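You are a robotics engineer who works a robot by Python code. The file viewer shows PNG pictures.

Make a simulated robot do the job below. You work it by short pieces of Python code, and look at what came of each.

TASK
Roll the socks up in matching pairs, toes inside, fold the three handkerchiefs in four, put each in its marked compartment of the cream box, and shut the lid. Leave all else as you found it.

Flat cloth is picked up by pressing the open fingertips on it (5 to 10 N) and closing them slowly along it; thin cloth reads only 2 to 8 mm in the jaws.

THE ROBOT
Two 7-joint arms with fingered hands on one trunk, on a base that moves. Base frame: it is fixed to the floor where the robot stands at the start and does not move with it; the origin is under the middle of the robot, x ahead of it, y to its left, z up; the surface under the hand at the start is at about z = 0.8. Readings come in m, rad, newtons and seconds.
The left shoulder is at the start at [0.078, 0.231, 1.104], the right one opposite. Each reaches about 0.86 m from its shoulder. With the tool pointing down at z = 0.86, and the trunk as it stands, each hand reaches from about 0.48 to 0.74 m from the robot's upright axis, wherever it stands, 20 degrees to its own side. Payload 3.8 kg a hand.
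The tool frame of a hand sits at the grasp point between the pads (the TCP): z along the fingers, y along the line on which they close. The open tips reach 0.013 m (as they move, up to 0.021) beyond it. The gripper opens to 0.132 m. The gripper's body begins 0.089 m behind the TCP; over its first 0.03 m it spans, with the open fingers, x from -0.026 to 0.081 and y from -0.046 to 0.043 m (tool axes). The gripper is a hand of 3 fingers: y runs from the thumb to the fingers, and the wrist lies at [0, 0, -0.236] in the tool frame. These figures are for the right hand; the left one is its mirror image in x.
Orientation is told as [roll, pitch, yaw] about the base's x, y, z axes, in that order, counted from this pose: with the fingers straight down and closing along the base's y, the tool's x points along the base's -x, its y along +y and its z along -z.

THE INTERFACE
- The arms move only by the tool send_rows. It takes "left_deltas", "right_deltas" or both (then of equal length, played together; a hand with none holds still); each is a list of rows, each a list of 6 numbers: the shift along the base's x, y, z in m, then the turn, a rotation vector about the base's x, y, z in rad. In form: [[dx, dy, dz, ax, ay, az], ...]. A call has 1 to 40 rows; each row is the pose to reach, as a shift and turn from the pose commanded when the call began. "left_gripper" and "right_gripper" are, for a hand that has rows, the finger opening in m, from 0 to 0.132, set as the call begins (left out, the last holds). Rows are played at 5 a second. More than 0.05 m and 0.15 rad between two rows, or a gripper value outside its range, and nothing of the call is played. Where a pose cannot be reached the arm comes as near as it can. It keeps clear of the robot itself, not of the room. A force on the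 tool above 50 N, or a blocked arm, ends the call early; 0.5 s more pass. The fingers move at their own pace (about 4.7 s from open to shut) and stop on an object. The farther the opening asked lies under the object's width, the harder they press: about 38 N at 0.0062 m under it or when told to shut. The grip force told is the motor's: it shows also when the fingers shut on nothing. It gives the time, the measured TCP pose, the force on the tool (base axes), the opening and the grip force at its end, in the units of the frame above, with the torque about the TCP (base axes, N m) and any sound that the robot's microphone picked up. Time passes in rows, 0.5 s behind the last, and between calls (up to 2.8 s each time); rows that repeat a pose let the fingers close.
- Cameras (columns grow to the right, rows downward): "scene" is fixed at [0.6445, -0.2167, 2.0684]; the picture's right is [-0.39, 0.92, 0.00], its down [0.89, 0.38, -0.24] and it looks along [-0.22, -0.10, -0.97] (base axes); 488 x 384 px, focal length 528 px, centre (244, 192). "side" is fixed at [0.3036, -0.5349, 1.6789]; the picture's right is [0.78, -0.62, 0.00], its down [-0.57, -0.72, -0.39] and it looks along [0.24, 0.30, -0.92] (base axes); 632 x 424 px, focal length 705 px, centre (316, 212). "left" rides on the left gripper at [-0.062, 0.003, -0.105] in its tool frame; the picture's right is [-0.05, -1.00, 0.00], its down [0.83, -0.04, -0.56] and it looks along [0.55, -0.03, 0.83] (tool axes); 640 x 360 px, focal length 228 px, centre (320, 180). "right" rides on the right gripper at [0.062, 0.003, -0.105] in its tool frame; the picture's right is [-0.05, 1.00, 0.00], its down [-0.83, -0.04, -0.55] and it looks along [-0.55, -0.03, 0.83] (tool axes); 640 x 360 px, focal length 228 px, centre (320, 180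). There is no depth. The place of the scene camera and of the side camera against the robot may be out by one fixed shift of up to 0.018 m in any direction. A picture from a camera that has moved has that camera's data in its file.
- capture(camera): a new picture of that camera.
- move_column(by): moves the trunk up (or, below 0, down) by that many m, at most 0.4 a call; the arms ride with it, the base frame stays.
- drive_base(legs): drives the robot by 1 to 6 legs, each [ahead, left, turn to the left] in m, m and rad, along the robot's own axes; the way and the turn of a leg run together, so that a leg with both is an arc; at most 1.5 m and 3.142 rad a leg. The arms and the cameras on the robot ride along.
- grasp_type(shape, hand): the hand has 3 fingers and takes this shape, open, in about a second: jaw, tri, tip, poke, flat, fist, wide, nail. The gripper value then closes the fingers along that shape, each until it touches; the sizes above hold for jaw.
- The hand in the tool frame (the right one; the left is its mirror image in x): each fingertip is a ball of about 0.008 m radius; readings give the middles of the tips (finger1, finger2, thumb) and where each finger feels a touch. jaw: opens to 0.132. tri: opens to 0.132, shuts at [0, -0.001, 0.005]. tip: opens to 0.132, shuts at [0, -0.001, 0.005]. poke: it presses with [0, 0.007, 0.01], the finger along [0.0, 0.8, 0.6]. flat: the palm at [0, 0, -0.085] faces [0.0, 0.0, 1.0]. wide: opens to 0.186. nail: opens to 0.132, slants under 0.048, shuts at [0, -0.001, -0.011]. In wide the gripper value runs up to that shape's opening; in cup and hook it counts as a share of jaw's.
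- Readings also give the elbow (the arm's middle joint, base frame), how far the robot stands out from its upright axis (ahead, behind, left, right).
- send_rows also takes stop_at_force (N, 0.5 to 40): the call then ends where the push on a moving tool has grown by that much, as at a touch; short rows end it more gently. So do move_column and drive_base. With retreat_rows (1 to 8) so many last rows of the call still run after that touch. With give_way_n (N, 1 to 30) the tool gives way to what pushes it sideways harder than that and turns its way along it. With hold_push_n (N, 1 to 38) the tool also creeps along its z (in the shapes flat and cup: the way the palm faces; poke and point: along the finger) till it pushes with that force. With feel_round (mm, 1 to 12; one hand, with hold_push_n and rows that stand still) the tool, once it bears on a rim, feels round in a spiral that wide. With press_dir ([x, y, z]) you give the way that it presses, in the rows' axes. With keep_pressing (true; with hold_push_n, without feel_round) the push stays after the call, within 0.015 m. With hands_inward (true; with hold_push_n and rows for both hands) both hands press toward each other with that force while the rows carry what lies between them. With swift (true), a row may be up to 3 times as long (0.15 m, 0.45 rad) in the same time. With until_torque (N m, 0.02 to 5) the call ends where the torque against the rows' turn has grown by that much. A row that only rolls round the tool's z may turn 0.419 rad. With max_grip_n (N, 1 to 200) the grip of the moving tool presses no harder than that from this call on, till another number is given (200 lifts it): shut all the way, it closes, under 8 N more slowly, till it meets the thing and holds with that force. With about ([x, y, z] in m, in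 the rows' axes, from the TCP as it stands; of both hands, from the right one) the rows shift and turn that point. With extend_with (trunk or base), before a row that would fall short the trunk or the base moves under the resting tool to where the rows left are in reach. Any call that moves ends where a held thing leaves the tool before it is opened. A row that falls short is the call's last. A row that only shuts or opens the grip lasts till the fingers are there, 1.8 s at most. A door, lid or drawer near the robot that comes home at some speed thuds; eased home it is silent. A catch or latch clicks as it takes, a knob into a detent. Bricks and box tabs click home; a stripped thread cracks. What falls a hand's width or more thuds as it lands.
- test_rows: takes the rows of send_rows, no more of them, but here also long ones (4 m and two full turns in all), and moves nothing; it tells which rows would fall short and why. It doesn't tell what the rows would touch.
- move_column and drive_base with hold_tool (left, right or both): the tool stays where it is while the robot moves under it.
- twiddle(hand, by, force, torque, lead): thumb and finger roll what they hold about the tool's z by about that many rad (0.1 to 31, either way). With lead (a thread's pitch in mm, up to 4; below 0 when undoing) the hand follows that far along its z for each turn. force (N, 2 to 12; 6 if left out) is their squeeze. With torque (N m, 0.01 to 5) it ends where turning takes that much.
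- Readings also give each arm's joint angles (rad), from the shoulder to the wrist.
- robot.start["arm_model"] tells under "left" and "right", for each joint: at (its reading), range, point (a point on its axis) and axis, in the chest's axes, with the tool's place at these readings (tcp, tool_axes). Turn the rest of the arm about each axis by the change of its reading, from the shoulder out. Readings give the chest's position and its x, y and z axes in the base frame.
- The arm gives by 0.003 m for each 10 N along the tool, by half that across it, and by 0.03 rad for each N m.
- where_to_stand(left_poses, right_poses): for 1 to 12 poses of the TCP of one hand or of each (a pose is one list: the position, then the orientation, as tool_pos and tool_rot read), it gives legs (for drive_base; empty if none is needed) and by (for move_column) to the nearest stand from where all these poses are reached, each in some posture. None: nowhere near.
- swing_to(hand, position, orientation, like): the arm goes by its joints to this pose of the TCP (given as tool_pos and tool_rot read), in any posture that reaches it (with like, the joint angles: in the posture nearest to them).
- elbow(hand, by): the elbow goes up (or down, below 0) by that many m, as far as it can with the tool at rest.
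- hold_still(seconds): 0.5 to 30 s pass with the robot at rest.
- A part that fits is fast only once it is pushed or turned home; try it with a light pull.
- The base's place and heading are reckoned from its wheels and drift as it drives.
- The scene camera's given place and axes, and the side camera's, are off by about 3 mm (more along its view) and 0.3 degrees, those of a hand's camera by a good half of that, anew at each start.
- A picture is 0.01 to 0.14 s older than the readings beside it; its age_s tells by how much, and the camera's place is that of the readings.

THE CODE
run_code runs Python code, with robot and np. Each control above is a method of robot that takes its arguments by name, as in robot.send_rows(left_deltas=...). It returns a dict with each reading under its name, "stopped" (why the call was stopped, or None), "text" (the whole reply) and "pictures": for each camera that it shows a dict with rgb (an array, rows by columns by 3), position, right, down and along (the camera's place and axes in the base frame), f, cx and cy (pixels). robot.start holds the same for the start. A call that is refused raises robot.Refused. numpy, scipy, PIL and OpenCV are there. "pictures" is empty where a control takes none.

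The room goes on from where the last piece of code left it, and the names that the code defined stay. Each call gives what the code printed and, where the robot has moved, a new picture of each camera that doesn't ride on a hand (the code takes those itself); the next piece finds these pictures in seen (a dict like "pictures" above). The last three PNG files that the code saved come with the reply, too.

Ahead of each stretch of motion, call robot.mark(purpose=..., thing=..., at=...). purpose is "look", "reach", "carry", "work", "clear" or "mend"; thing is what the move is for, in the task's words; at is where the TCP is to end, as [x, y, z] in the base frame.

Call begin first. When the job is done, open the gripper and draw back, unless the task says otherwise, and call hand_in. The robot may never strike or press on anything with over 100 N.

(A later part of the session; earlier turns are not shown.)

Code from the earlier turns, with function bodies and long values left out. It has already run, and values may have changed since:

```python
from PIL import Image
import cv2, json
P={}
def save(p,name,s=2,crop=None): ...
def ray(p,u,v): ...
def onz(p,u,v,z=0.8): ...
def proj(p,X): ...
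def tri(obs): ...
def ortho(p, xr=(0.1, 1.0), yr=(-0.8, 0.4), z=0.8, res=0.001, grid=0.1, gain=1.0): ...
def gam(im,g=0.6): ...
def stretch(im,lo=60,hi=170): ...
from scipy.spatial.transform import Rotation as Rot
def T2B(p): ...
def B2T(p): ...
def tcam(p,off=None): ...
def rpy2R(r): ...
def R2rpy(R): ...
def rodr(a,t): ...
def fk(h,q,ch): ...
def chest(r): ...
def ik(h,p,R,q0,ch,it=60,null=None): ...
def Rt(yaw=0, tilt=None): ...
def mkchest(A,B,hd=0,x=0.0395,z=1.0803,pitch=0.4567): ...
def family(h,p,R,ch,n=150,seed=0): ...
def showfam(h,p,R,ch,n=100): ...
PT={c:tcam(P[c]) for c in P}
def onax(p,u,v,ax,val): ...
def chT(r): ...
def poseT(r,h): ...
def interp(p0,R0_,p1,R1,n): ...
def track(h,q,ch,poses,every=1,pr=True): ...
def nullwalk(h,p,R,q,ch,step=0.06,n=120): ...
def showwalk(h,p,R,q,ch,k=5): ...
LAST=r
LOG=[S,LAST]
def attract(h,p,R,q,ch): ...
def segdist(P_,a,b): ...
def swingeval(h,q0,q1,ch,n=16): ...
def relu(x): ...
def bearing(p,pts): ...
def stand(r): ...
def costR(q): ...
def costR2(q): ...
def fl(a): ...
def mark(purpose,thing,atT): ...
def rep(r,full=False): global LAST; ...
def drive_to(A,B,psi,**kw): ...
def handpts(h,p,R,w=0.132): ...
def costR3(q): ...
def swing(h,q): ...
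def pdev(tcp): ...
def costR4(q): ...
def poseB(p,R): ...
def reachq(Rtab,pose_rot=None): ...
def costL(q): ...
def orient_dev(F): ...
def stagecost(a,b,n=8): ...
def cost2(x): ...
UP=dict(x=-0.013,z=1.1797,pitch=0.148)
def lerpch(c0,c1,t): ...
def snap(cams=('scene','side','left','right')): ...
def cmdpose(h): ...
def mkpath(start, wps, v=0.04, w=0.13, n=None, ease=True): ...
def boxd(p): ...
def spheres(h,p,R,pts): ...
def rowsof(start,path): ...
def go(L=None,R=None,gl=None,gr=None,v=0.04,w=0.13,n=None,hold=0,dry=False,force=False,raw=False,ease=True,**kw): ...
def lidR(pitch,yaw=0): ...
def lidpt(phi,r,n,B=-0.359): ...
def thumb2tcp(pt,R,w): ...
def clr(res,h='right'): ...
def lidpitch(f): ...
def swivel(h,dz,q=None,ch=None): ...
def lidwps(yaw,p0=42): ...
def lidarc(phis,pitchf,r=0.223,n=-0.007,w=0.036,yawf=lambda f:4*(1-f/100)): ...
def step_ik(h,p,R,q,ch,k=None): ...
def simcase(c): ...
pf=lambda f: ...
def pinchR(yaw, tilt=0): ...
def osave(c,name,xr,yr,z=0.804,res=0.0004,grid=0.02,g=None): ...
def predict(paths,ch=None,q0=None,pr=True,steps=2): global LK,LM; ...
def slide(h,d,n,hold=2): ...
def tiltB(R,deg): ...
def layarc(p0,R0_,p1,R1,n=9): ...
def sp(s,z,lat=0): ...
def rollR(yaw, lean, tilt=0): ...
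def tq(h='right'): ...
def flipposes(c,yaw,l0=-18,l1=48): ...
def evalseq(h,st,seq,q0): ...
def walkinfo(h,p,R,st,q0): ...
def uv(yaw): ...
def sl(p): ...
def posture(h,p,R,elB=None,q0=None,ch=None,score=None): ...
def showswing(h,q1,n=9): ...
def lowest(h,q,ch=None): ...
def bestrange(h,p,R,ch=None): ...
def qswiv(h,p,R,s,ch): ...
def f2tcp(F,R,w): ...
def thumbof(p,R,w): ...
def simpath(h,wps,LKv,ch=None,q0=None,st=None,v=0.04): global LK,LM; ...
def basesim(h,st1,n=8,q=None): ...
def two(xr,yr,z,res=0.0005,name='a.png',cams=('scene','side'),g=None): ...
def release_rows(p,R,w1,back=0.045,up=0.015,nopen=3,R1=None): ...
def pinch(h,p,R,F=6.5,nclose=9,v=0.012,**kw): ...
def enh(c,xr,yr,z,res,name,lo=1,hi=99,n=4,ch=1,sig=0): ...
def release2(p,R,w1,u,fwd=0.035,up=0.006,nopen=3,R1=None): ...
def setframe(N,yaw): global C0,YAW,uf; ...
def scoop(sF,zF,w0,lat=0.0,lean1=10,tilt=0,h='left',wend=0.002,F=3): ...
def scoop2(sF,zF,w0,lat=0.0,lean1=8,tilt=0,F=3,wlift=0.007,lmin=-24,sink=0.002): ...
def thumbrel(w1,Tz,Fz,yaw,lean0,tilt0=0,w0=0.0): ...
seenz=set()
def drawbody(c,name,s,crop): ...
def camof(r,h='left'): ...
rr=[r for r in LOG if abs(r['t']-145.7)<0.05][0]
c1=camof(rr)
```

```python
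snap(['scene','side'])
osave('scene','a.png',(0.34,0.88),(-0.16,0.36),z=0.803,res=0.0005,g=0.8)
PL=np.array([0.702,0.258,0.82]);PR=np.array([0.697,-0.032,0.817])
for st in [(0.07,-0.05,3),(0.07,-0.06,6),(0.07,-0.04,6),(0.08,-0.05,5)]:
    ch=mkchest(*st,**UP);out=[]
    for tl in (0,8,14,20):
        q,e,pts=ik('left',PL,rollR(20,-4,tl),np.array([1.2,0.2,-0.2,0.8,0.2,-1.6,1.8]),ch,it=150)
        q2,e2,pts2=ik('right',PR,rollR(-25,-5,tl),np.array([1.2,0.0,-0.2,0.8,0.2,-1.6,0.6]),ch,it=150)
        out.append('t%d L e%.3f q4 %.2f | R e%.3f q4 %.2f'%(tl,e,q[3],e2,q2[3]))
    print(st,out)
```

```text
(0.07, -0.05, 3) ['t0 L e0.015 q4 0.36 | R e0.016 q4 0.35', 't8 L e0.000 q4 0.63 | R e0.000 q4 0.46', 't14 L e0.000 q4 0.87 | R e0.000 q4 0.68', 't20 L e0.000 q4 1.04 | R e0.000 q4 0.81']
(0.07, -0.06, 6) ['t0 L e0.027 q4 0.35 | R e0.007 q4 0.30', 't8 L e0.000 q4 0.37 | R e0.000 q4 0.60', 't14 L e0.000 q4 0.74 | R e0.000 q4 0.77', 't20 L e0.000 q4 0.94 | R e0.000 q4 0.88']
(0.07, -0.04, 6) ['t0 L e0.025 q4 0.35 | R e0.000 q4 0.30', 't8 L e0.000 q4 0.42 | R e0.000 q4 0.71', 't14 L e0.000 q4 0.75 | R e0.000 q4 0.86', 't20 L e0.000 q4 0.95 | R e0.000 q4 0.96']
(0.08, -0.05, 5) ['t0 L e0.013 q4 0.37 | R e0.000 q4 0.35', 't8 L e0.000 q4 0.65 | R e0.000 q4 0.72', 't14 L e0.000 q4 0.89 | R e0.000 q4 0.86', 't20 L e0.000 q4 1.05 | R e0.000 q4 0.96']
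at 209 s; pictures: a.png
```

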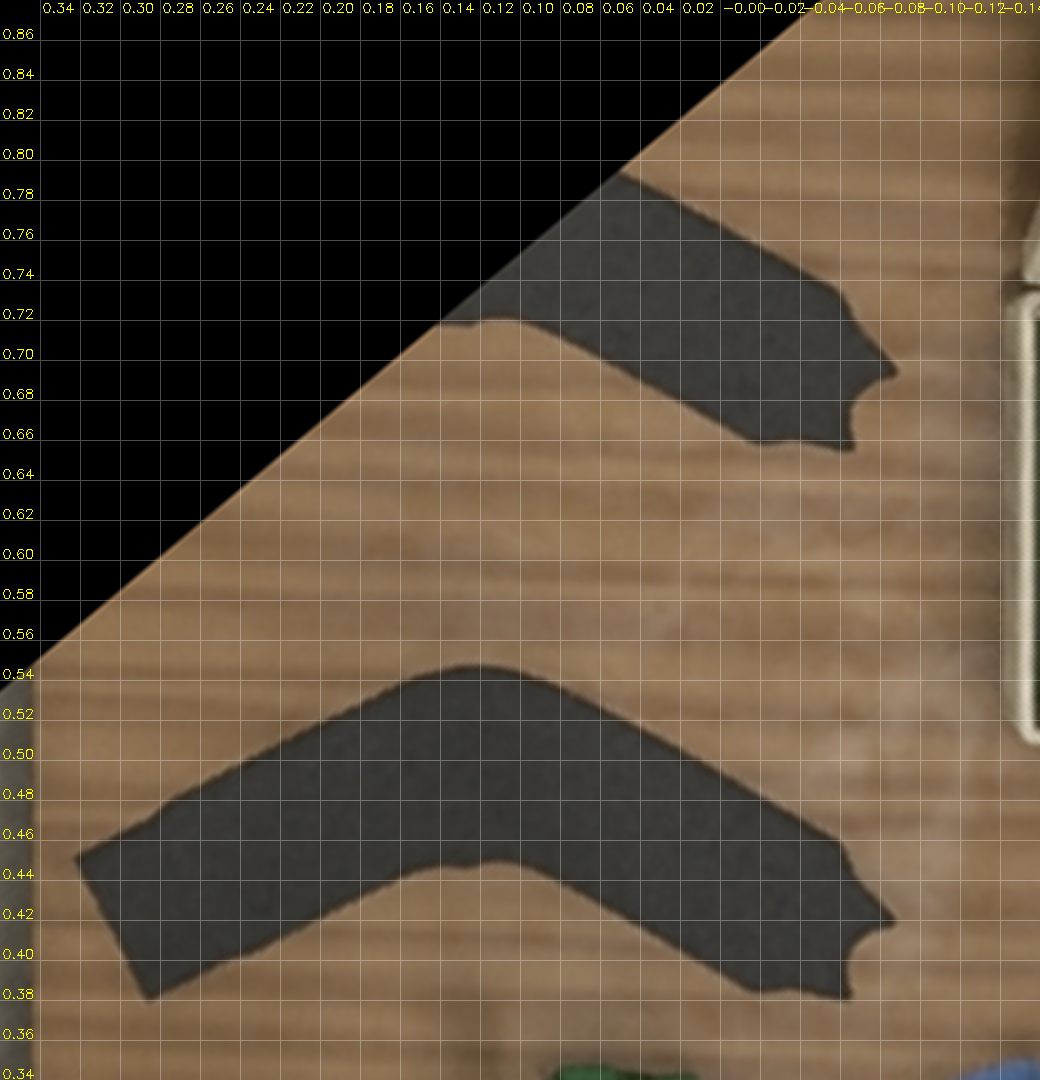

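```python
def rel(p,R,st1,st0=None):
    # pose wanted at stand st1 -> pose to command now at stand st0
    st0=stand(LAST) if st0 is None else st0
    Rz=Rot.from_euler('z',np.radians(st0[2]-st1[2])).as_matrix()
    return Rz@(np.array(p,float)-[st1[0],st1[1],0])+[st0[0],st0[1],0],Rz@R
mark('carry','green sock roll: out of the working area',[0.295,0.175,0.85])
p,R=cmdpose('left');T0=thumbof(p,R,0.042);print(T0)
W=[]
for t in np.linspace(0,1,5)[1:]:
    Rk=rollR(5,7-29*t);W.append((T0+[-0.005*t,0.11*t,-0.002]-Rk@np.array([0,-0.03,0.004]),Rk))
r=go(L=W,v=0.018,w=0.09)
snap(['left','side']);save(P['left'],'a.png',2);save(P['side'],'b.png',5,(0,70,200,280))
```

```text
[0.30087724 0.03902809 0.83806429]
 pred left 7 rows; err 0.000 wallL 0.048 wallR 0.637 back 0.515 table 0.099 box 0.268 atlim [] el [0.046 0.242 1.061] q [ 1.17  0.58 -0.84  1.22  0.79 -1.89  2.23]
   alt left elbow B range 0.234 0.25 end [0.05 0.25 1.08] ok True
t 210.6 stand [-0.233 -0.127  5.269] stopped: None
  L p [0.2933 0.1766 0.8517] z [-0.03  0.38 -0.93] y [-0.08  0.92  0.38] w 0.0411 gf 0.1 F [ 0.6 -0.1  0.3] el [0.045 0.242 1.059] q [ 1.16  0.58 -0.82  1.23  0.77 -1.9   2.22]
  R p [ 0.3509 -0.2819  0.9998] z [ 0.67 -0.   -0.74] y [0.57 0.64 0.52] w 0.0411 gf 0.1 F [-1.3  0.1 -0.5] el [ 0.055 -0.486  1.005] q [ 0.86  0.65 -0.35  2.    0.44 -1.77  0.1 ]
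   > left joints allow a turn about the tool's z of: [5.411, -0.873]
   > stops so far: 2
at 211 s; pictures: scene, side, a.png, b.png
```

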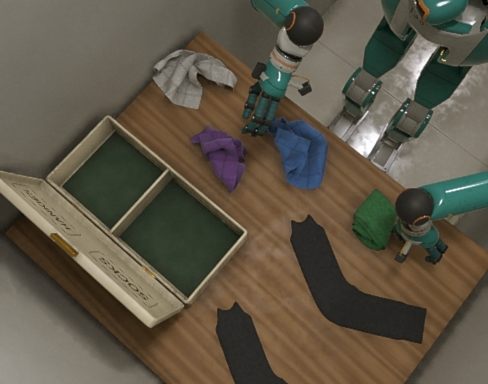

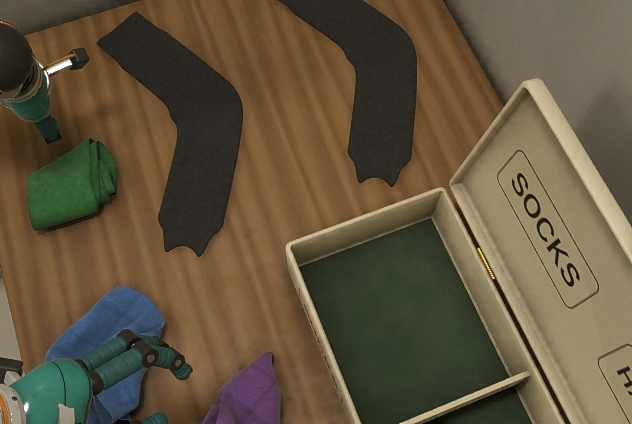

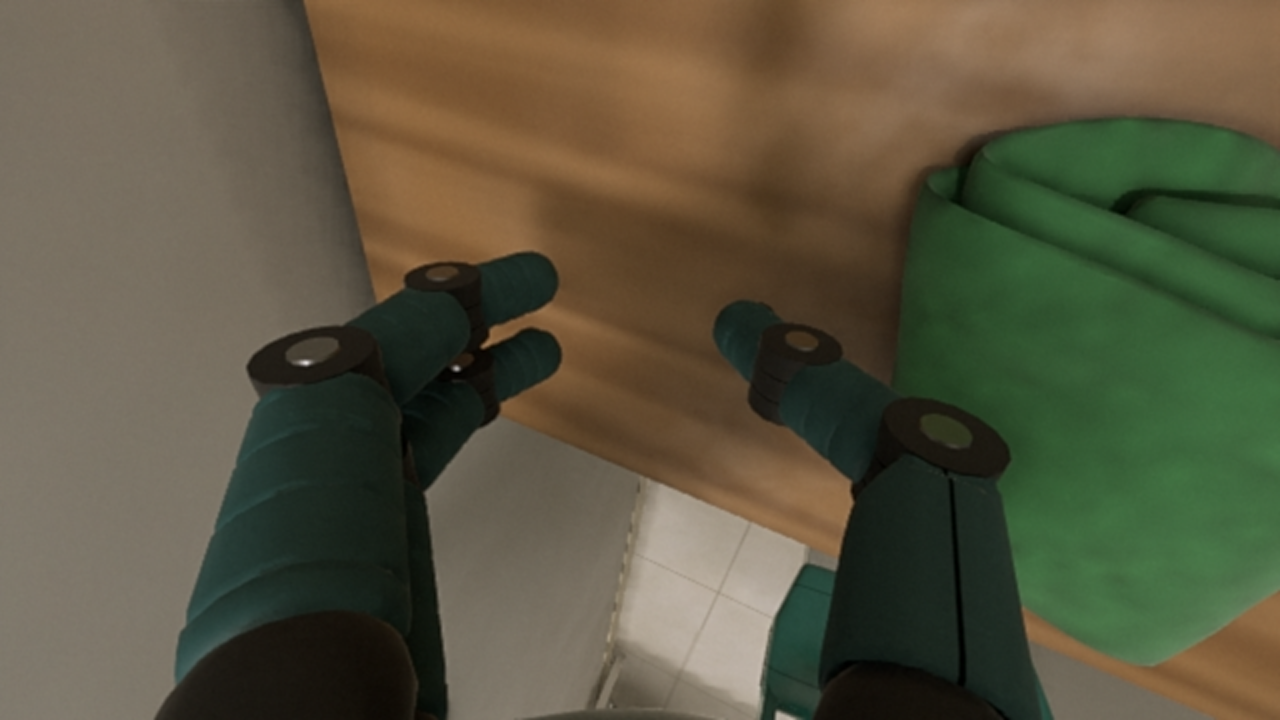

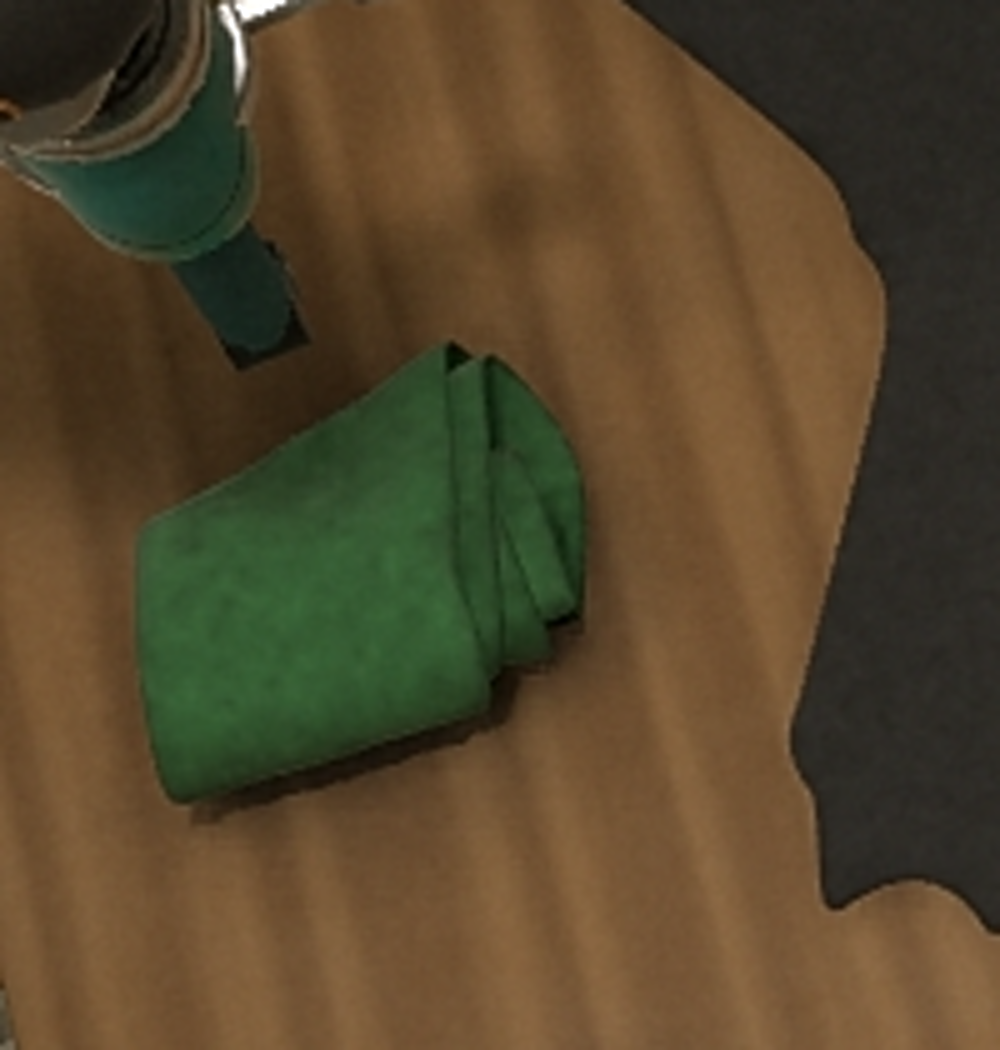

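```python
STF=(0.08,-0.10,7)
RL=rollR(22,-4,15);RR=rollR(-27,-5,14)
preL=rel([0.698,0.255,0.90],rollR(22,-4,22),STF);preR=rel([0.695,-0.032,0.93],rollR(-27,-5,20),STF);print(preL[0],preR[0])
mark('reach','far black sock: cuff and toe',[0.70,0.11,0.82])
res=go(L=[preL],R=[(np.array([0.375,-0.18,0.985]),None),preR],dry=True)
print([round(lowest('left',o[0])) for o in res['left']],[round(lowest('right',o[0])) for o in res['right']])
q=res['left'][-1][0];q2=swivel('left',-0.03,q);print(lowest('left',q2),fk('left',q2,chT(LAST))[2][3].round(3),q2.round(2))
```

```text
[0.39552195 0.20875677 0.9       ] [ 0.38385368 -0.07802163  0.93      ]
 pred left 8 rows; err 0.000 wallL 0.025 wallR 0.643 back 0.462 table 0.108 box 0.312 atlim [] el [0.04  0.265 1.074] q [ 1.16  0.65 -0.64  1.16  0.72 -1.54  2.32]
 pred right 8 rows; err 0.000 wallL 0.361 wallR 0.064 back 0.506 table 0.157 box 0.192 atlim [] el [ 0.117 -0.28   1.084] q [ 1.36  0.16 -0.65  1.02  0.53 -1.72 -0.18]
 pred arms apart 0.113
   alt left elbow B range 0.247 0.273 end [0.041 0.273 1.088] ok False
[64, 63, 62, 61, 60, 60, 59, 58] [45, 44, 44, 44, 45, 46, 47, 47]
42.555797716395716 [0.038 0.24  1.044] [ 1.09  0.52 -0.39  1.16  0.49 -1.63  2.19]
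at 211 s; pictures: scene, side
```

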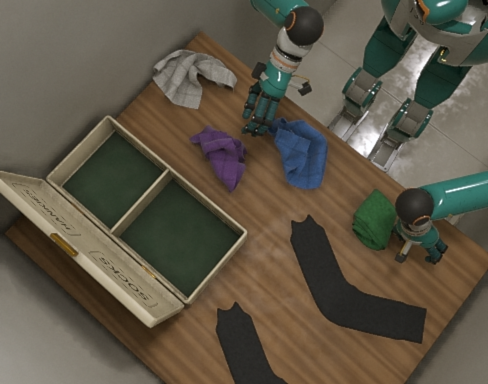

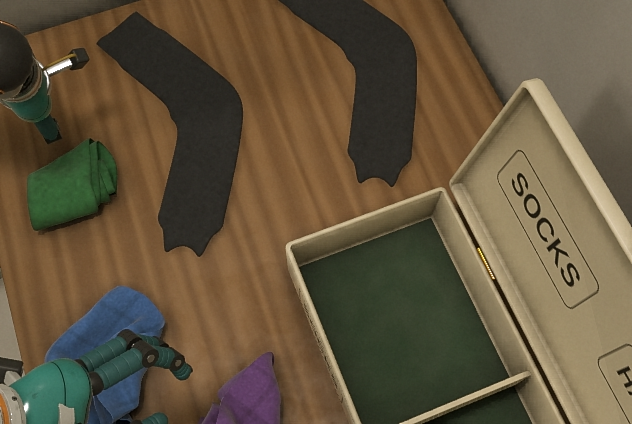

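```python
preL=rel([0.70,0.25,0.90],rollR(22,-12,22),STF)
r=go(L=[preL],R=[(np.array([0.375,-0.18,0.985]),None),preR],gl=0.036,gr=0.036)
q2=swivel('left',-0.057);print(lowest('left',q2),fk('left',q2,chT(LAST))[2][3].round(3),q2.round(2))
if r is not None:
    r=robot.elbow(hand='left',by=-0.057);rep(r);print(lowest('left',np.array(LAST['left_joint angles'])))
    ch=mkchest(*STF,**UP)
    for h in ('left','right'):
        p,R,pts,_=fk(h,np.array(LAST[h+'_joint angles']),ch);print(h,p.round(3),pts[3].round(3),pts[5].round(3))
```

```text
pred left 8 rows; err 0.000 wallL 0.045 wallR 0.640 back 0.454 table 0.108 box 0.310 atlim [] el [0.055 0.243 1.084] q [ 1.23  0.6  -0.73  1.09  0.65 -1.6   2.32]
 pred right 8 rows; err 0.000 wallL 0.361 wallR 0.064 back 0.506 table 0.157 box 0.192 atlim [] el [ 0.117 -0.28   1.084] q [ 1.36  0.16 -0.65  1.02  0.53 -1.72 -0.18]
 pred arms apart 0.082
   alt left elbow B range 0.245 0.252 end [0.057 0.25  1.098] ok True
t 212.8 stand [-0.233 -0.127  5.269] stopped: None
  L p [0.3974 0.2043 0.9006] z [ 0.29  0.31 -0.9 ] y [-0.34  0.92  0.21] w 0.0374 gf 0.0 F [ 1.  -0.8  0.3] el [0.055 0.243 1.084] q [ 1.23  0.6  -0.73  1.09  0.65 -1.59  2.33]
  R p [ 0.3834 -0.078   0.93  ] z [ 0.34 -0.09 -0.94] y [0.48 0.87 0.09] w 0.0374 gf 0.0 F [-1.   0.1 -0.2] el [ 0.116 -0.279  1.084] q [ 1.36  0.16 -0.64  1.02  0.52 -1.73 -0.18]
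   > left joints allow a turn about the tool's z of: [5.585, -1.396]
   > right joints allow a turn about the tool's z of: [3.665, -2.967]
   > stops so far: 2
24.52279486539438 [0.048 0.181 1.027] [ 1.1   0.31 -0.15  1.08  0.08 -1.72  2.01]
t 214.2 stand [-0.233 -0.127  5.269] stopped: None
  L p [0.3974 0.2041 0.8996] z [ 0.29  0.31 -0.91] y [-0.34  0.92  0.21] w 0.0374 gf 0.0 F [ 0.9 -0.6  0.5] el [0.048 0.193 1.034] q [ 1.11  0.36 -0.25  1.08  0.18 -1.71  2.06]
  R p [ 0.3836 -0.0784  0.9298] z [ 0.34 -0.09 -0.94] y [0.48 0.87 0.09] w 0.0374 gf 0.1 F [-0.9  0.2 -0.4] el [ 0.116 -0.279  1.083] q [ 1.36  0.16 -0.64  1.02  0.52 -1.72 -0.18]
   > stops so far: 2
30.726726064321078
left [0.699 0.242 0.899] [0.351 0.222 1.033] [0.634 0.167 1.113]
right [ 0.693 -0.04   0.929] [ 0.432 -0.249  1.083] [ 0.613 -0.021  1.15 ]
at 214 s; pictures: scene, side
```

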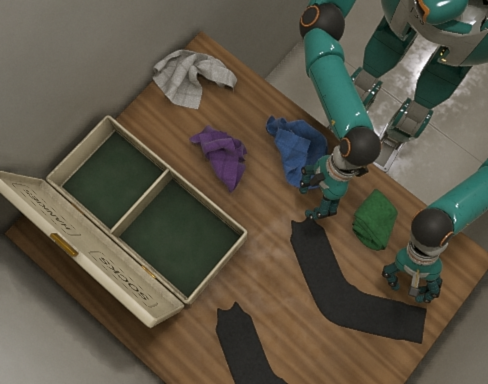

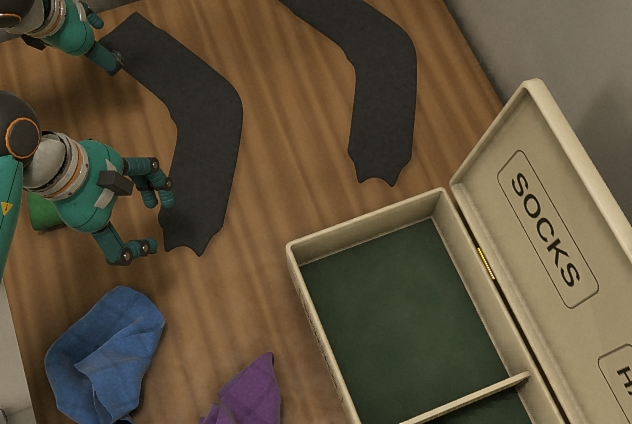

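```python
snap(['left','right']);K1L=dict(PT['left']);K1R=dict(PT['right'])
r=drive_to(*STF)
snap(['left','right','scene']);K2L=dict(PT['left']);K2R=dict(PT['right'])
def og(p,xr,yr,z=0.803,res=0.0004,g=0.7):
    p=dict(p);p['rgb']=gam(p['rgb'],g);return ortho(p,xr=xr,yr=yr,z=z,res=res,grid=0.02)
Image.fromarray(np.vstack([np.hstack([og(K2L,(0.62,0.80),(0.16,0.36)),og(K2R,(0.62,0.80),(-0.12,0.08))]),np.hstack([og(K1L,(0.346,0.526),(0.16,0.36)),og(K1R,(0.346,0.526),(-0.12,0.08))])])).save('a.png')
```

```text
t 216.8 stand [ 0.089 -0.093  7.274] stopped: None
  L p [0.7086 0.2534 0.9003] z [ 0.28  0.32 -0.91] y [-0.37  0.91  0.21] w 0.0374 gf 0.1 F [ 0.9 -0.9  0.6] el [0.36  0.232 1.034] q [ 1.11  0.36 -0.25  1.08  0.18 -1.71  2.06]
  R p [ 0.7041 -0.0288  0.9302] z [ 0.34 -0.08 -0.94] y [0.45 0.89 0.09] w 0.0374 gf 0.0 F [-0.9  0.2 -0.1] el [ 0.443 -0.239  1.084] q [ 1.36  0.16 -0.64  1.02  0.52 -1.72 -0.18]
   > stops so far: 2
at 217 s; pictures: scene, side, a.png
```

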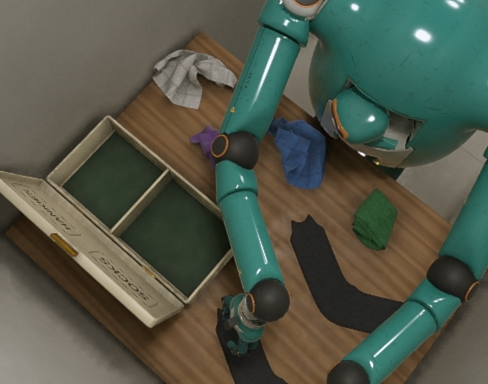

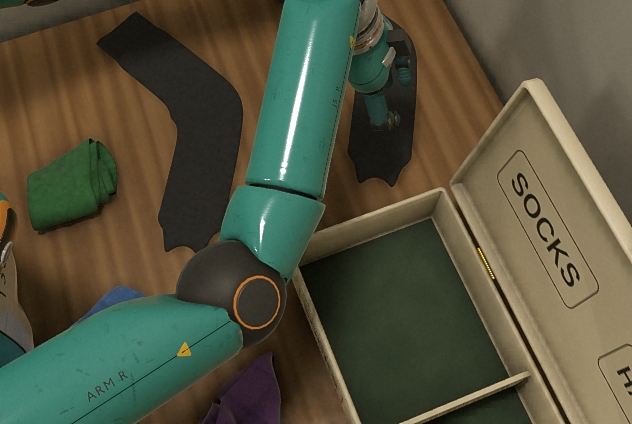

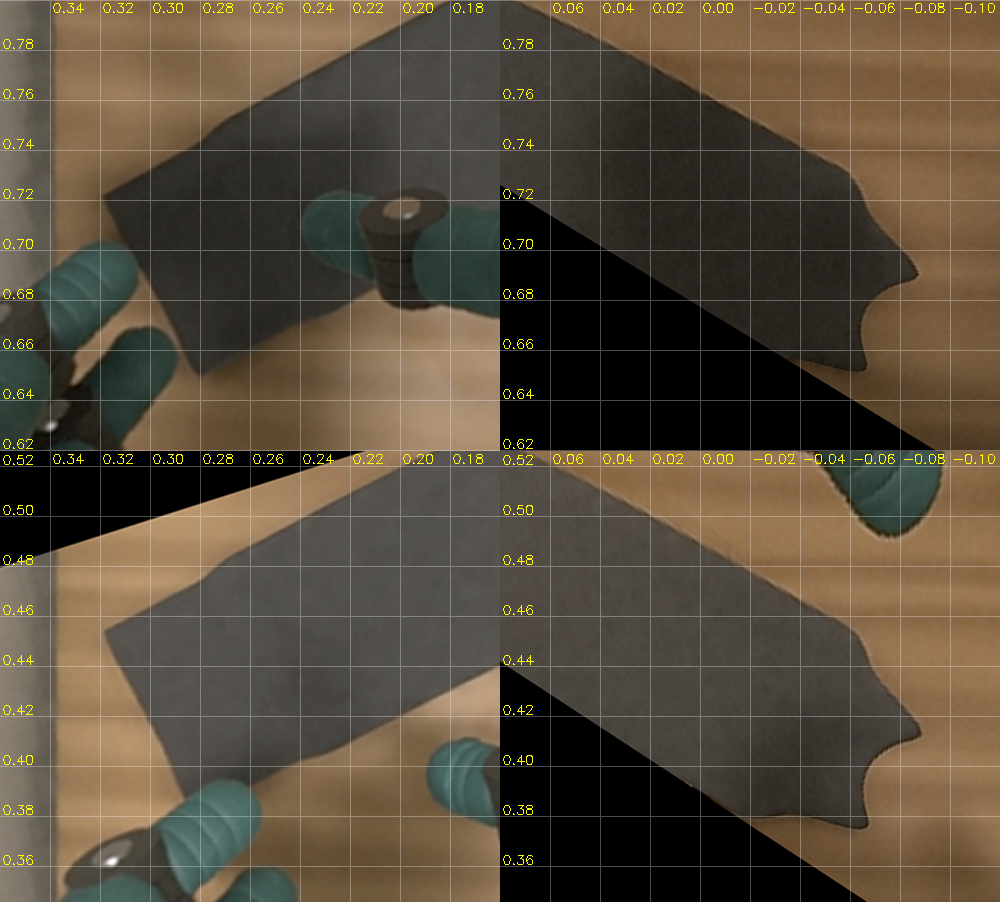

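```python
RL=rollR(26,-5,9);RR=rollR(-28,-5,8)
pL=np.array([0.705,0.261,0.8215]);pR=np.array([0.697,-0.030,0.819])
r=go(L=[(pL+[0,0,0.012],RL),(pL,RL)],R=[(pR+[0,0,0.012],RR),(pR,RR)],v=0.03,w=0.1)
if r is not None:
    r=go(L=[],R=[],n=3,hold_push_n=6.5);print(tq('left'),tq('right'),[l for l in r['text'].split('\n') if '_touch' in l])
```

```text
pred left 5 rows; err 0.000 wallL 0.059 wallR 0.725 back 0.126 table 0.081 box 0.283 atlim [] el [0.382 0.212 1.069] q [ 1.24  0.32 -0.15  0.55  0.29 -1.51  2.01]
 pred right 5 rows; err 0.000 wallL 0.318 wallR 0.263 back 0.174 table 0.079 box 0.072 atlim [] el [ 0.429 -0.224  1.061] q [ 1.3   0.08 -0.6   0.7   0.61 -1.49 -0.31]
 pred arms apart 0.092
t 218.3 stand [ 0.089 -0.093  7.274] stopped: None
  L p [0.7049 0.2611 0.8221] z [ 0.1   0.15 -0.98] y [-0.43  0.9   0.09] w 0.0374 gf 0.0 F [ 0.6 -0.2  0.3] el [0.382 0.211 1.068] q [ 1.24  0.32 -0.14  0.56  0.28 -1.51  2.01]
  R p [ 0.6973 -0.03    0.8185] z [ 0.16  0.01 -0.99] y [0.47 0.88 0.09] w 0.0374 gf 0.0 F [-0.3  0.  -0.2] el [ 0.429 -0.224  1.06 ] q [ 1.29  0.08 -0.59  0.7   0.6  -1.49 -0.32]
   > left joints allow a turn about the tool's z of: [5.061, -1.047]
   > right joints allow a turn about the tool's z of: [3.491, -2.793]
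   > stops so far: 2
 pred left 3 rows; err 0.000 wallL 0.066 wallR 0.725 back 0.126 table 0.081 box 0.317 atlim [] el [0.382 0.211 1.068] q [ 1.24  0.32 -0.14  0.56  0.28 -1.51  2.01]
 pred right 3 rows; err 0.000 wallL 0.338 wallR 0.270 back 0.174 table 0.078 box 0.071 atlim [] el [ 0.429 -0.224  1.06 ] q [ 1.29  0.08 -0.59  0.7   0.6  -1.49 -0.31]
 pred arms apart 0.150
t 219.4 stand [ 0.089 -0.093  7.274] stopped: None
  L p [0.7061 0.2611 0.8192] z [ 0.11  0.15 -0.98] y [-0.43  0.9   0.08] w 0.0367 gf 0.1 F [ 0.6 -1.2  6.7] el [0.384 0.21  1.071] q [ 1.24  0.32 -0.14  0.52  0.28 -1.48  2.  ]
  R p [ 0.6978 -0.0302  0.8136] z [ 0.17  0.01 -0.99] y [0.47 0.88 0.09] w 0.0364 gf 0.1 F [-1.1 -1.4  7.6] el [ 0.427 -0.22   1.062] q [ 1.3   0.07 -0.59  0.66  0.6  -1.47 -0.33]
   > left_mean force: [-0.09, -0.96, 3.64]
   > right_mean force: [-0.66, -0.07, 2.32]
   > left joints allow a turn about the tool's z of: [5.061, -1.047]
   > right joints allow a turn about the tool's z of: [3.491, -2.793]
   > stops so far: 2
[ 0.068 -0.007 -0.032] [ 0.166 -0.097 -0.043] []
at 220 s; pictures: scene, side
```

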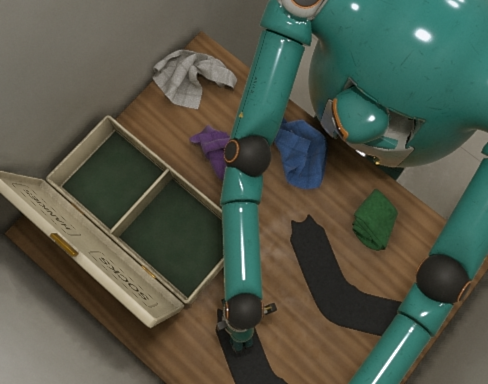

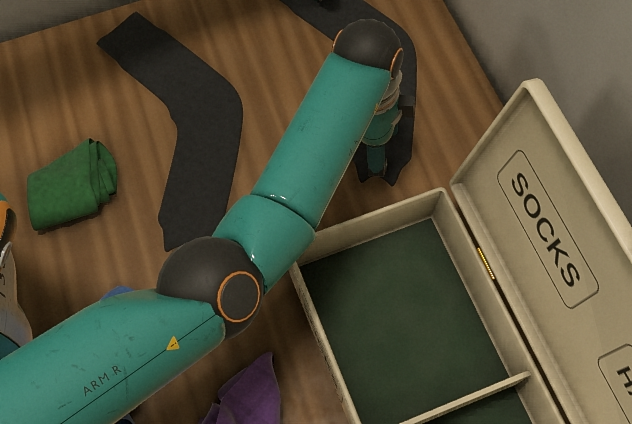

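```python
mark('carry','far black sock onto its mate',[0.43,0.11,0.825])
r=go(L=slide('left',np.array([0.45,-0.89])*0.014,7,2),R=slide('right',np.array([0.47,0.88])*0.014,7,2),raw=True,gl=0.0,gr=0.0,hold_push_n=6.5,max_grip_n=15)
pl,Rl=cmdpose('left');pr,Rr=cmdpose('right');GL=pl.copy();GR=pr.copy();print(GL,GR)
r=go(L=[(pl+[-0.005,-0.002,0.04],rollR(26,-5,14))],R=[(pr+[-0.005,0.002,0.04],rollR(-28,-5,13))],v=0.018)
snap(['left','right']);save(P['left'],'a.png',2);save(P['right'],'b.png',2)
```

```text
pred left 9 rows; err 0.000 wallL 0.066 wallR 0.717 back 0.120 table 0.075 box 0.306 atlim [] el [0.39  0.196 1.085] q [ 1.3   0.29 -0.14  0.41  0.28 -1.42  2.  ]
 pred right 9 rows; err 0.000 wallL 0.325 wallR 0.275 back 0.166 table 0.070 box 0.071 atlim [] el [ 0.424 -0.191  1.087] q [ 1.4  -0.   -0.58  0.43  0.61 -1.37 -0.38]
 pred arms apart 0.126
t 222.0 stand [ 0.089 -0.093  7.274] stopped: None
  L p [0.712  0.2501 0.8191] z [ 0.1   0.15 -0.98] y [-0.43  0.9   0.09] w 0.0000 gf 14.8 F [-0.8  0.4  8.6] el [0.393 0.196 1.089] q [ 1.31  0.29 -0.14  0.39  0.27 -1.43  2.  ]
  R p [ 0.7052 -0.0167  0.8126] z [ 0.17  0.01 -0.99] y [0.46 0.88 0.09] w 0.0000 gf 15.0 F [-1.1 -0.1  7.2] el [ 0.426 -0.192  1.086] q [ 1.39  0.   -0.57  0.45  0.61 -1.37 -0.38]
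   > left_mean force: [-0.58, 0.65, 8.52]
   > right_mean force: [-0.82, 0.12, 7.12]
   > left joints allow a turn about the tool's z of: [5.061, -1.047]
   > right joints allow a turn about the tool's z of: [3.491, -2.618]
   > stops so far: 2
[0.71192181 0.24976484 0.81445118] [ 0.70583175 -0.01771246  0.80885949]
 pred left 4 rows; err 0.000 wallL 0.071 wallR 0.719 back 0.122 table 0.080 box 0.299 atlim [] el [0.368 0.219 1.044] q [ 1.15  0.32 -0.15  0.84  0.25 -1.62  2.08]
 pred right 4 rows; err 0.000 wallL 0.313 wallR 0.275 back 0.168 table 0.075 box 0.083 atlim [] el [ 0.429 -0.215  1.07 ] q [ 1.33  0.06 -0.62  0.74  0.55 -1.53 -0.25]
 pred arms apart 0.104
t 223.8 stand [ 0.089 -0.093  7.274] stopped: None
  L p [0.7072 0.2479 0.8543] z [ 0.18  0.17 -0.97] y [-0.44  0.89  0.08] w 0.0000 gf 15.0 F [ 0.5 -0.7  0.1] el [0.368 0.219 1.041] q [ 1.14  0.32 -0.14  0.86  0.25 -1.63  2.08]
  R p [ 0.7005 -0.0156  0.8496] z [ 0.23 -0.03 -0.97] y [0.47 0.88 0.08] w 0.0000 gf 15.2 F [-0.8  0.1 -0.2] el [ 0.43  -0.215  1.07 ] q [ 1.33  0.06 -0.62  0.75  0.55 -1.54 -0.24]
   > left joints allow a turn about the tool's z of: [5.411, -1.222]
   > right joints allow a turn about the tool's z of: [3.491, -2.967]
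   > stops so far: 2
at 224 s; pictures: scene, side, a.png, b.png
```

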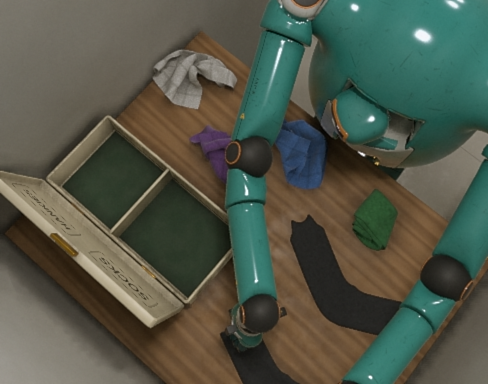

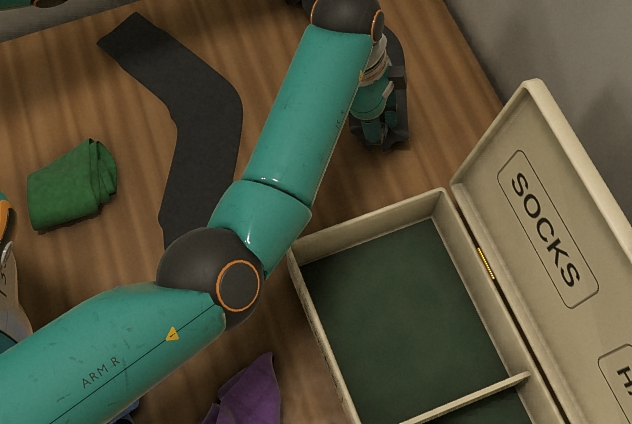

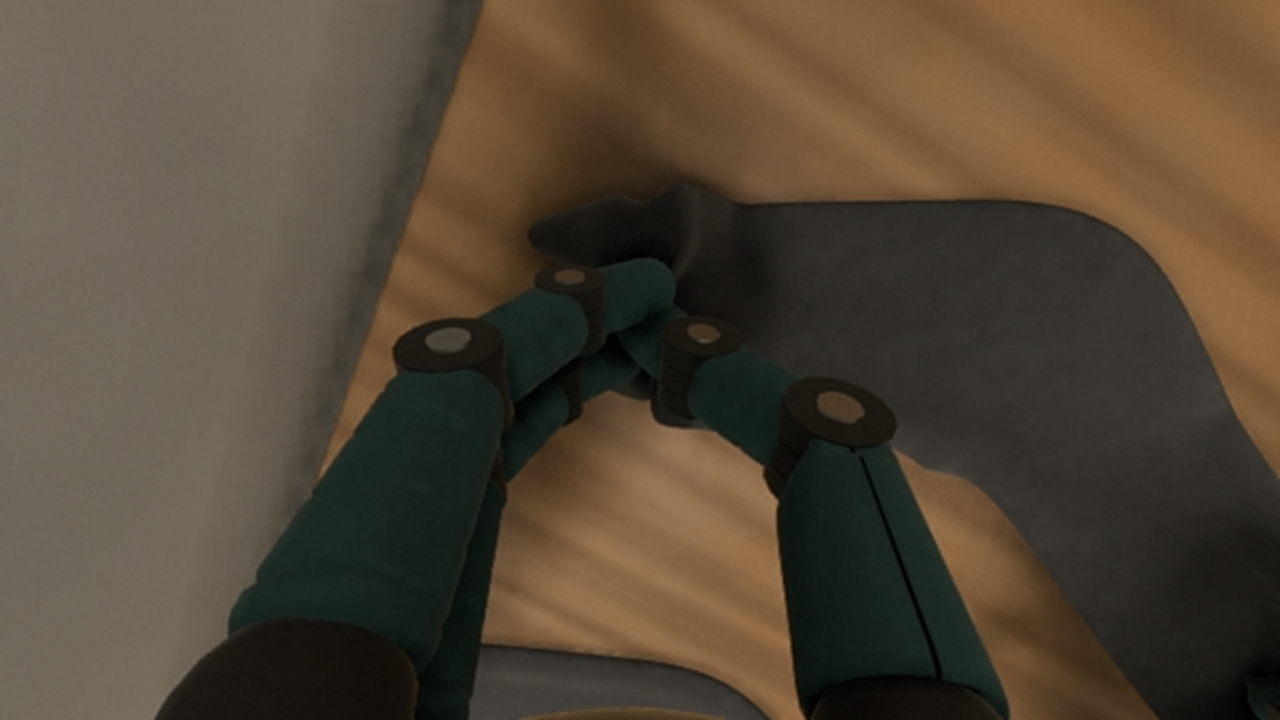

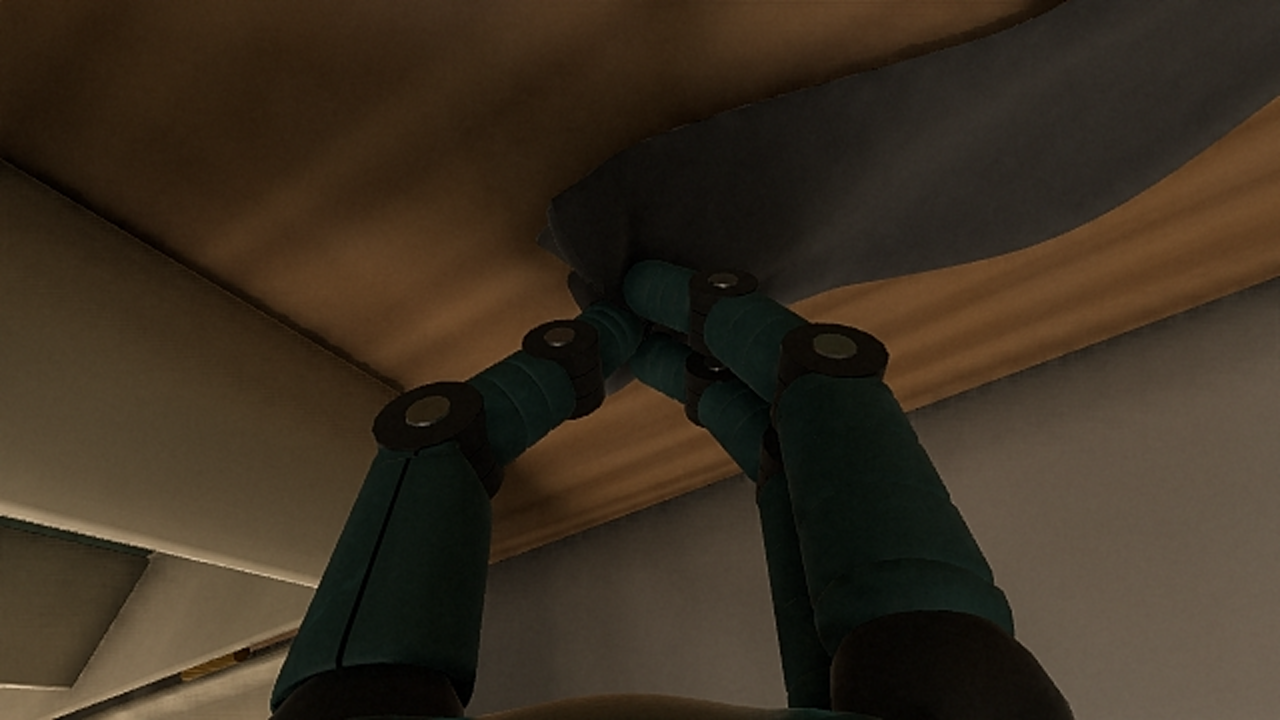

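```python
for c,n in (('left','a.png'),('right','b.png')):
    p=dict(P[c]);p['rgb']=gam(p['rgb'],0.55);save(p,n,5,(220,60,440,240))
osave('left','c.png',(0.62,0.82),(0.10,0.36),z=0.803,res=0.0003,g=0.6)
print([l for l in LAST['text'].split('\n') if 'fingertips' in l or 'touch' in l])
```

```text
['left_fingertips: [[-0.0124, -0.0007, 0.0042], [0.0124, 0.0061, 0.0055], [0.0, -0.0029, 0.0044]]', 'right_fingertips: [[0.0127, 0.0046, 0.0061], [-0.0115, 0.0054, 0.0069], [0.0006, -0.0075, 0.0048]]']
at 224 s; pictures: a.png, b.png, c.png
```

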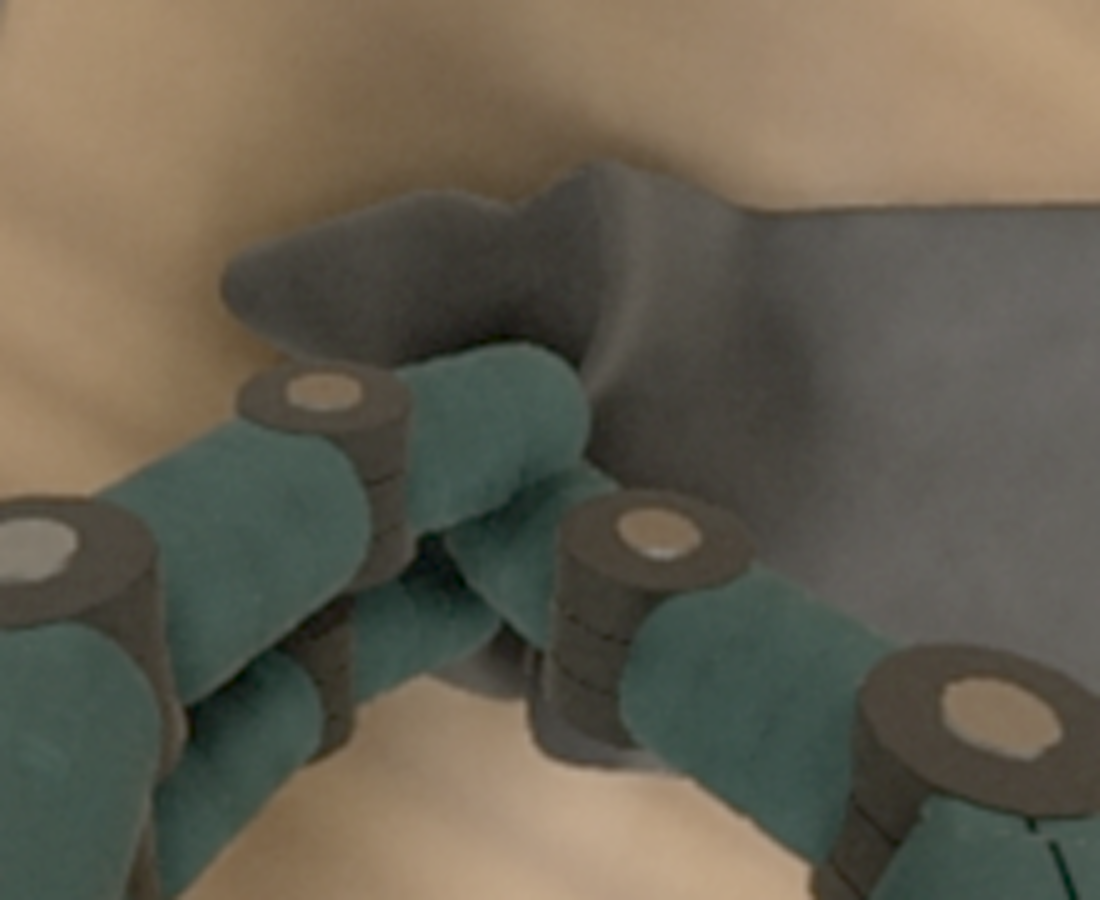

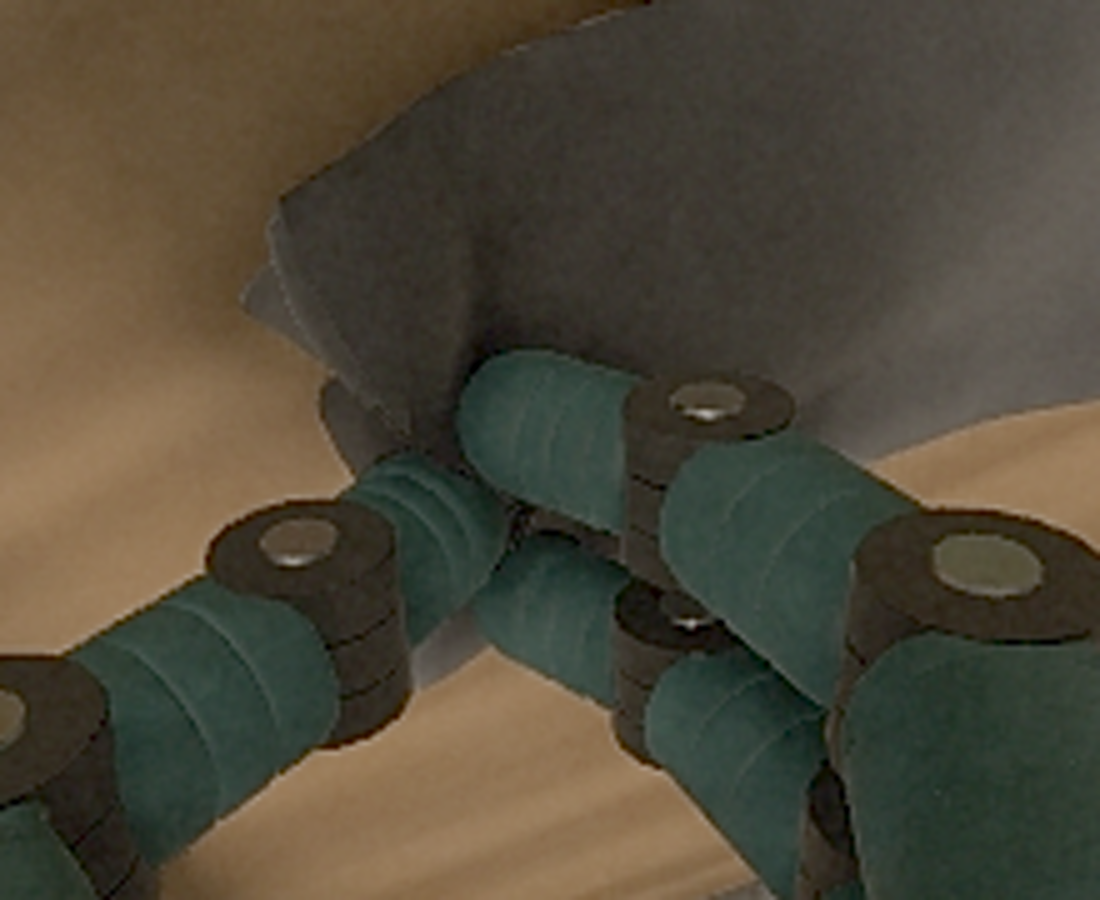

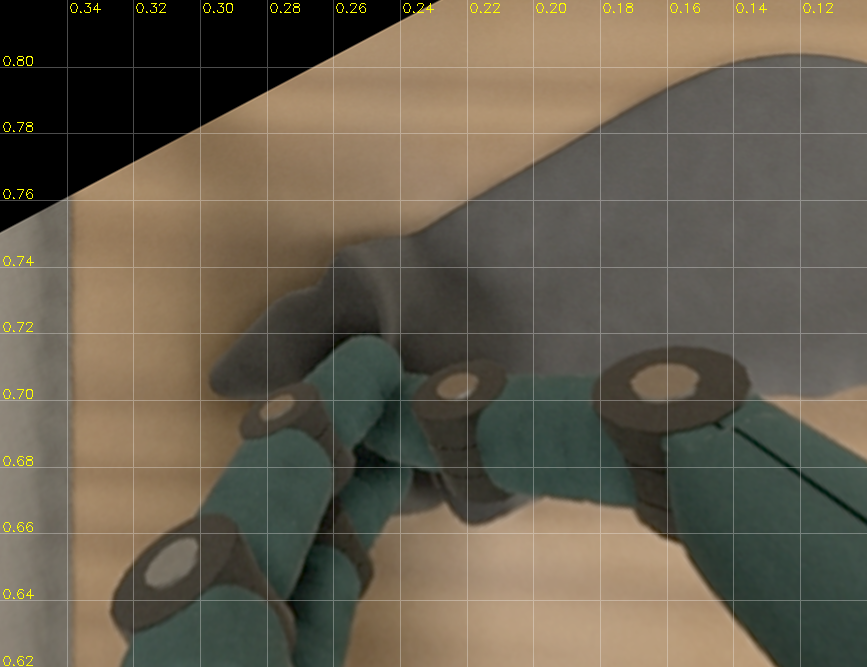

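```python
for r in LOG:
    if r['left_width']<0.006 and r['left_finger_force']>10 and r['t']>60: print(r['t'],np.round(np.array(r['left_fingertips'])[:,1],4),end=' | ')
snap(['side','right']);p=dict(P['side']);p['rgb']=gam(p['rgb'],0.6);save(p,'a.png',5,(230,0,450,170))
p=dict(P['right']);p['rgb']=gam(p['rgb'],0.6);save(p,'b.png',2)
```

```text
101.7 [ 0.0066  0.0047 -0.0098] | 103.8 [ 0.0066  0.0047 -0.0098] | 105.7 [ 0.0056  0.0037 -0.0098] | 109.1 [ 0.0056  0.0037 -0.0088] | 120.2 [ 0.0072  0.0051 -0.0133] | 121.7 [ 0.0072  0.0051 -0.0133] | 124.0 [ 0.0061  0.0054 -0.0133] | 126.0 [ 0.0061  0.0038 -0.0133] | 129.8 [ 0.0061  0.0058 -0.0122] | 131.6 [ 0.0061  0.0058 -0.0122] | 132.9 [ 0.0061  0.0058 -0.0122] | 134.2 [ 0.0061  0.0058 -0.0122] | 143.9 [ 0.0066  0.0059 -0.0125] | 145.7 [ 0.0051  0.0051 -0.0105] | 147.5 [ 0.0051  0.0051 -0.0105] | 148.4 [ 0.0051  0.0051 -0.0105] | 156.8 [ 0.0017  0.0007 -0.0022] | 162.4 [ 0.0058  0.0047 -0.0113] | 165.0 [ 0.0056  0.0047 -0.01  ] | 166.1 [ 0.0056  0.0047 -0.01  ] | 174.0 [ 0.0058  0.0067 -0.0158] | 180.5 [ 0.005   0.0059 -0.0149] | 190.4 [ 0.0062  0.0082 -0.0123] | 193.3 [ 0.0062  0.0075 -0.0123] | 203.2 [ 0.0072  0.0084 -0.0173] | 206.2 [ 0.0072  0.0084 -0.0173] | 222.0 [-0.0007  0.0061 -0.004 ] | 223.8 [-0.0007  0.0061 -0.0029] |
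at 224 s; pictures: a.png, b.png
```

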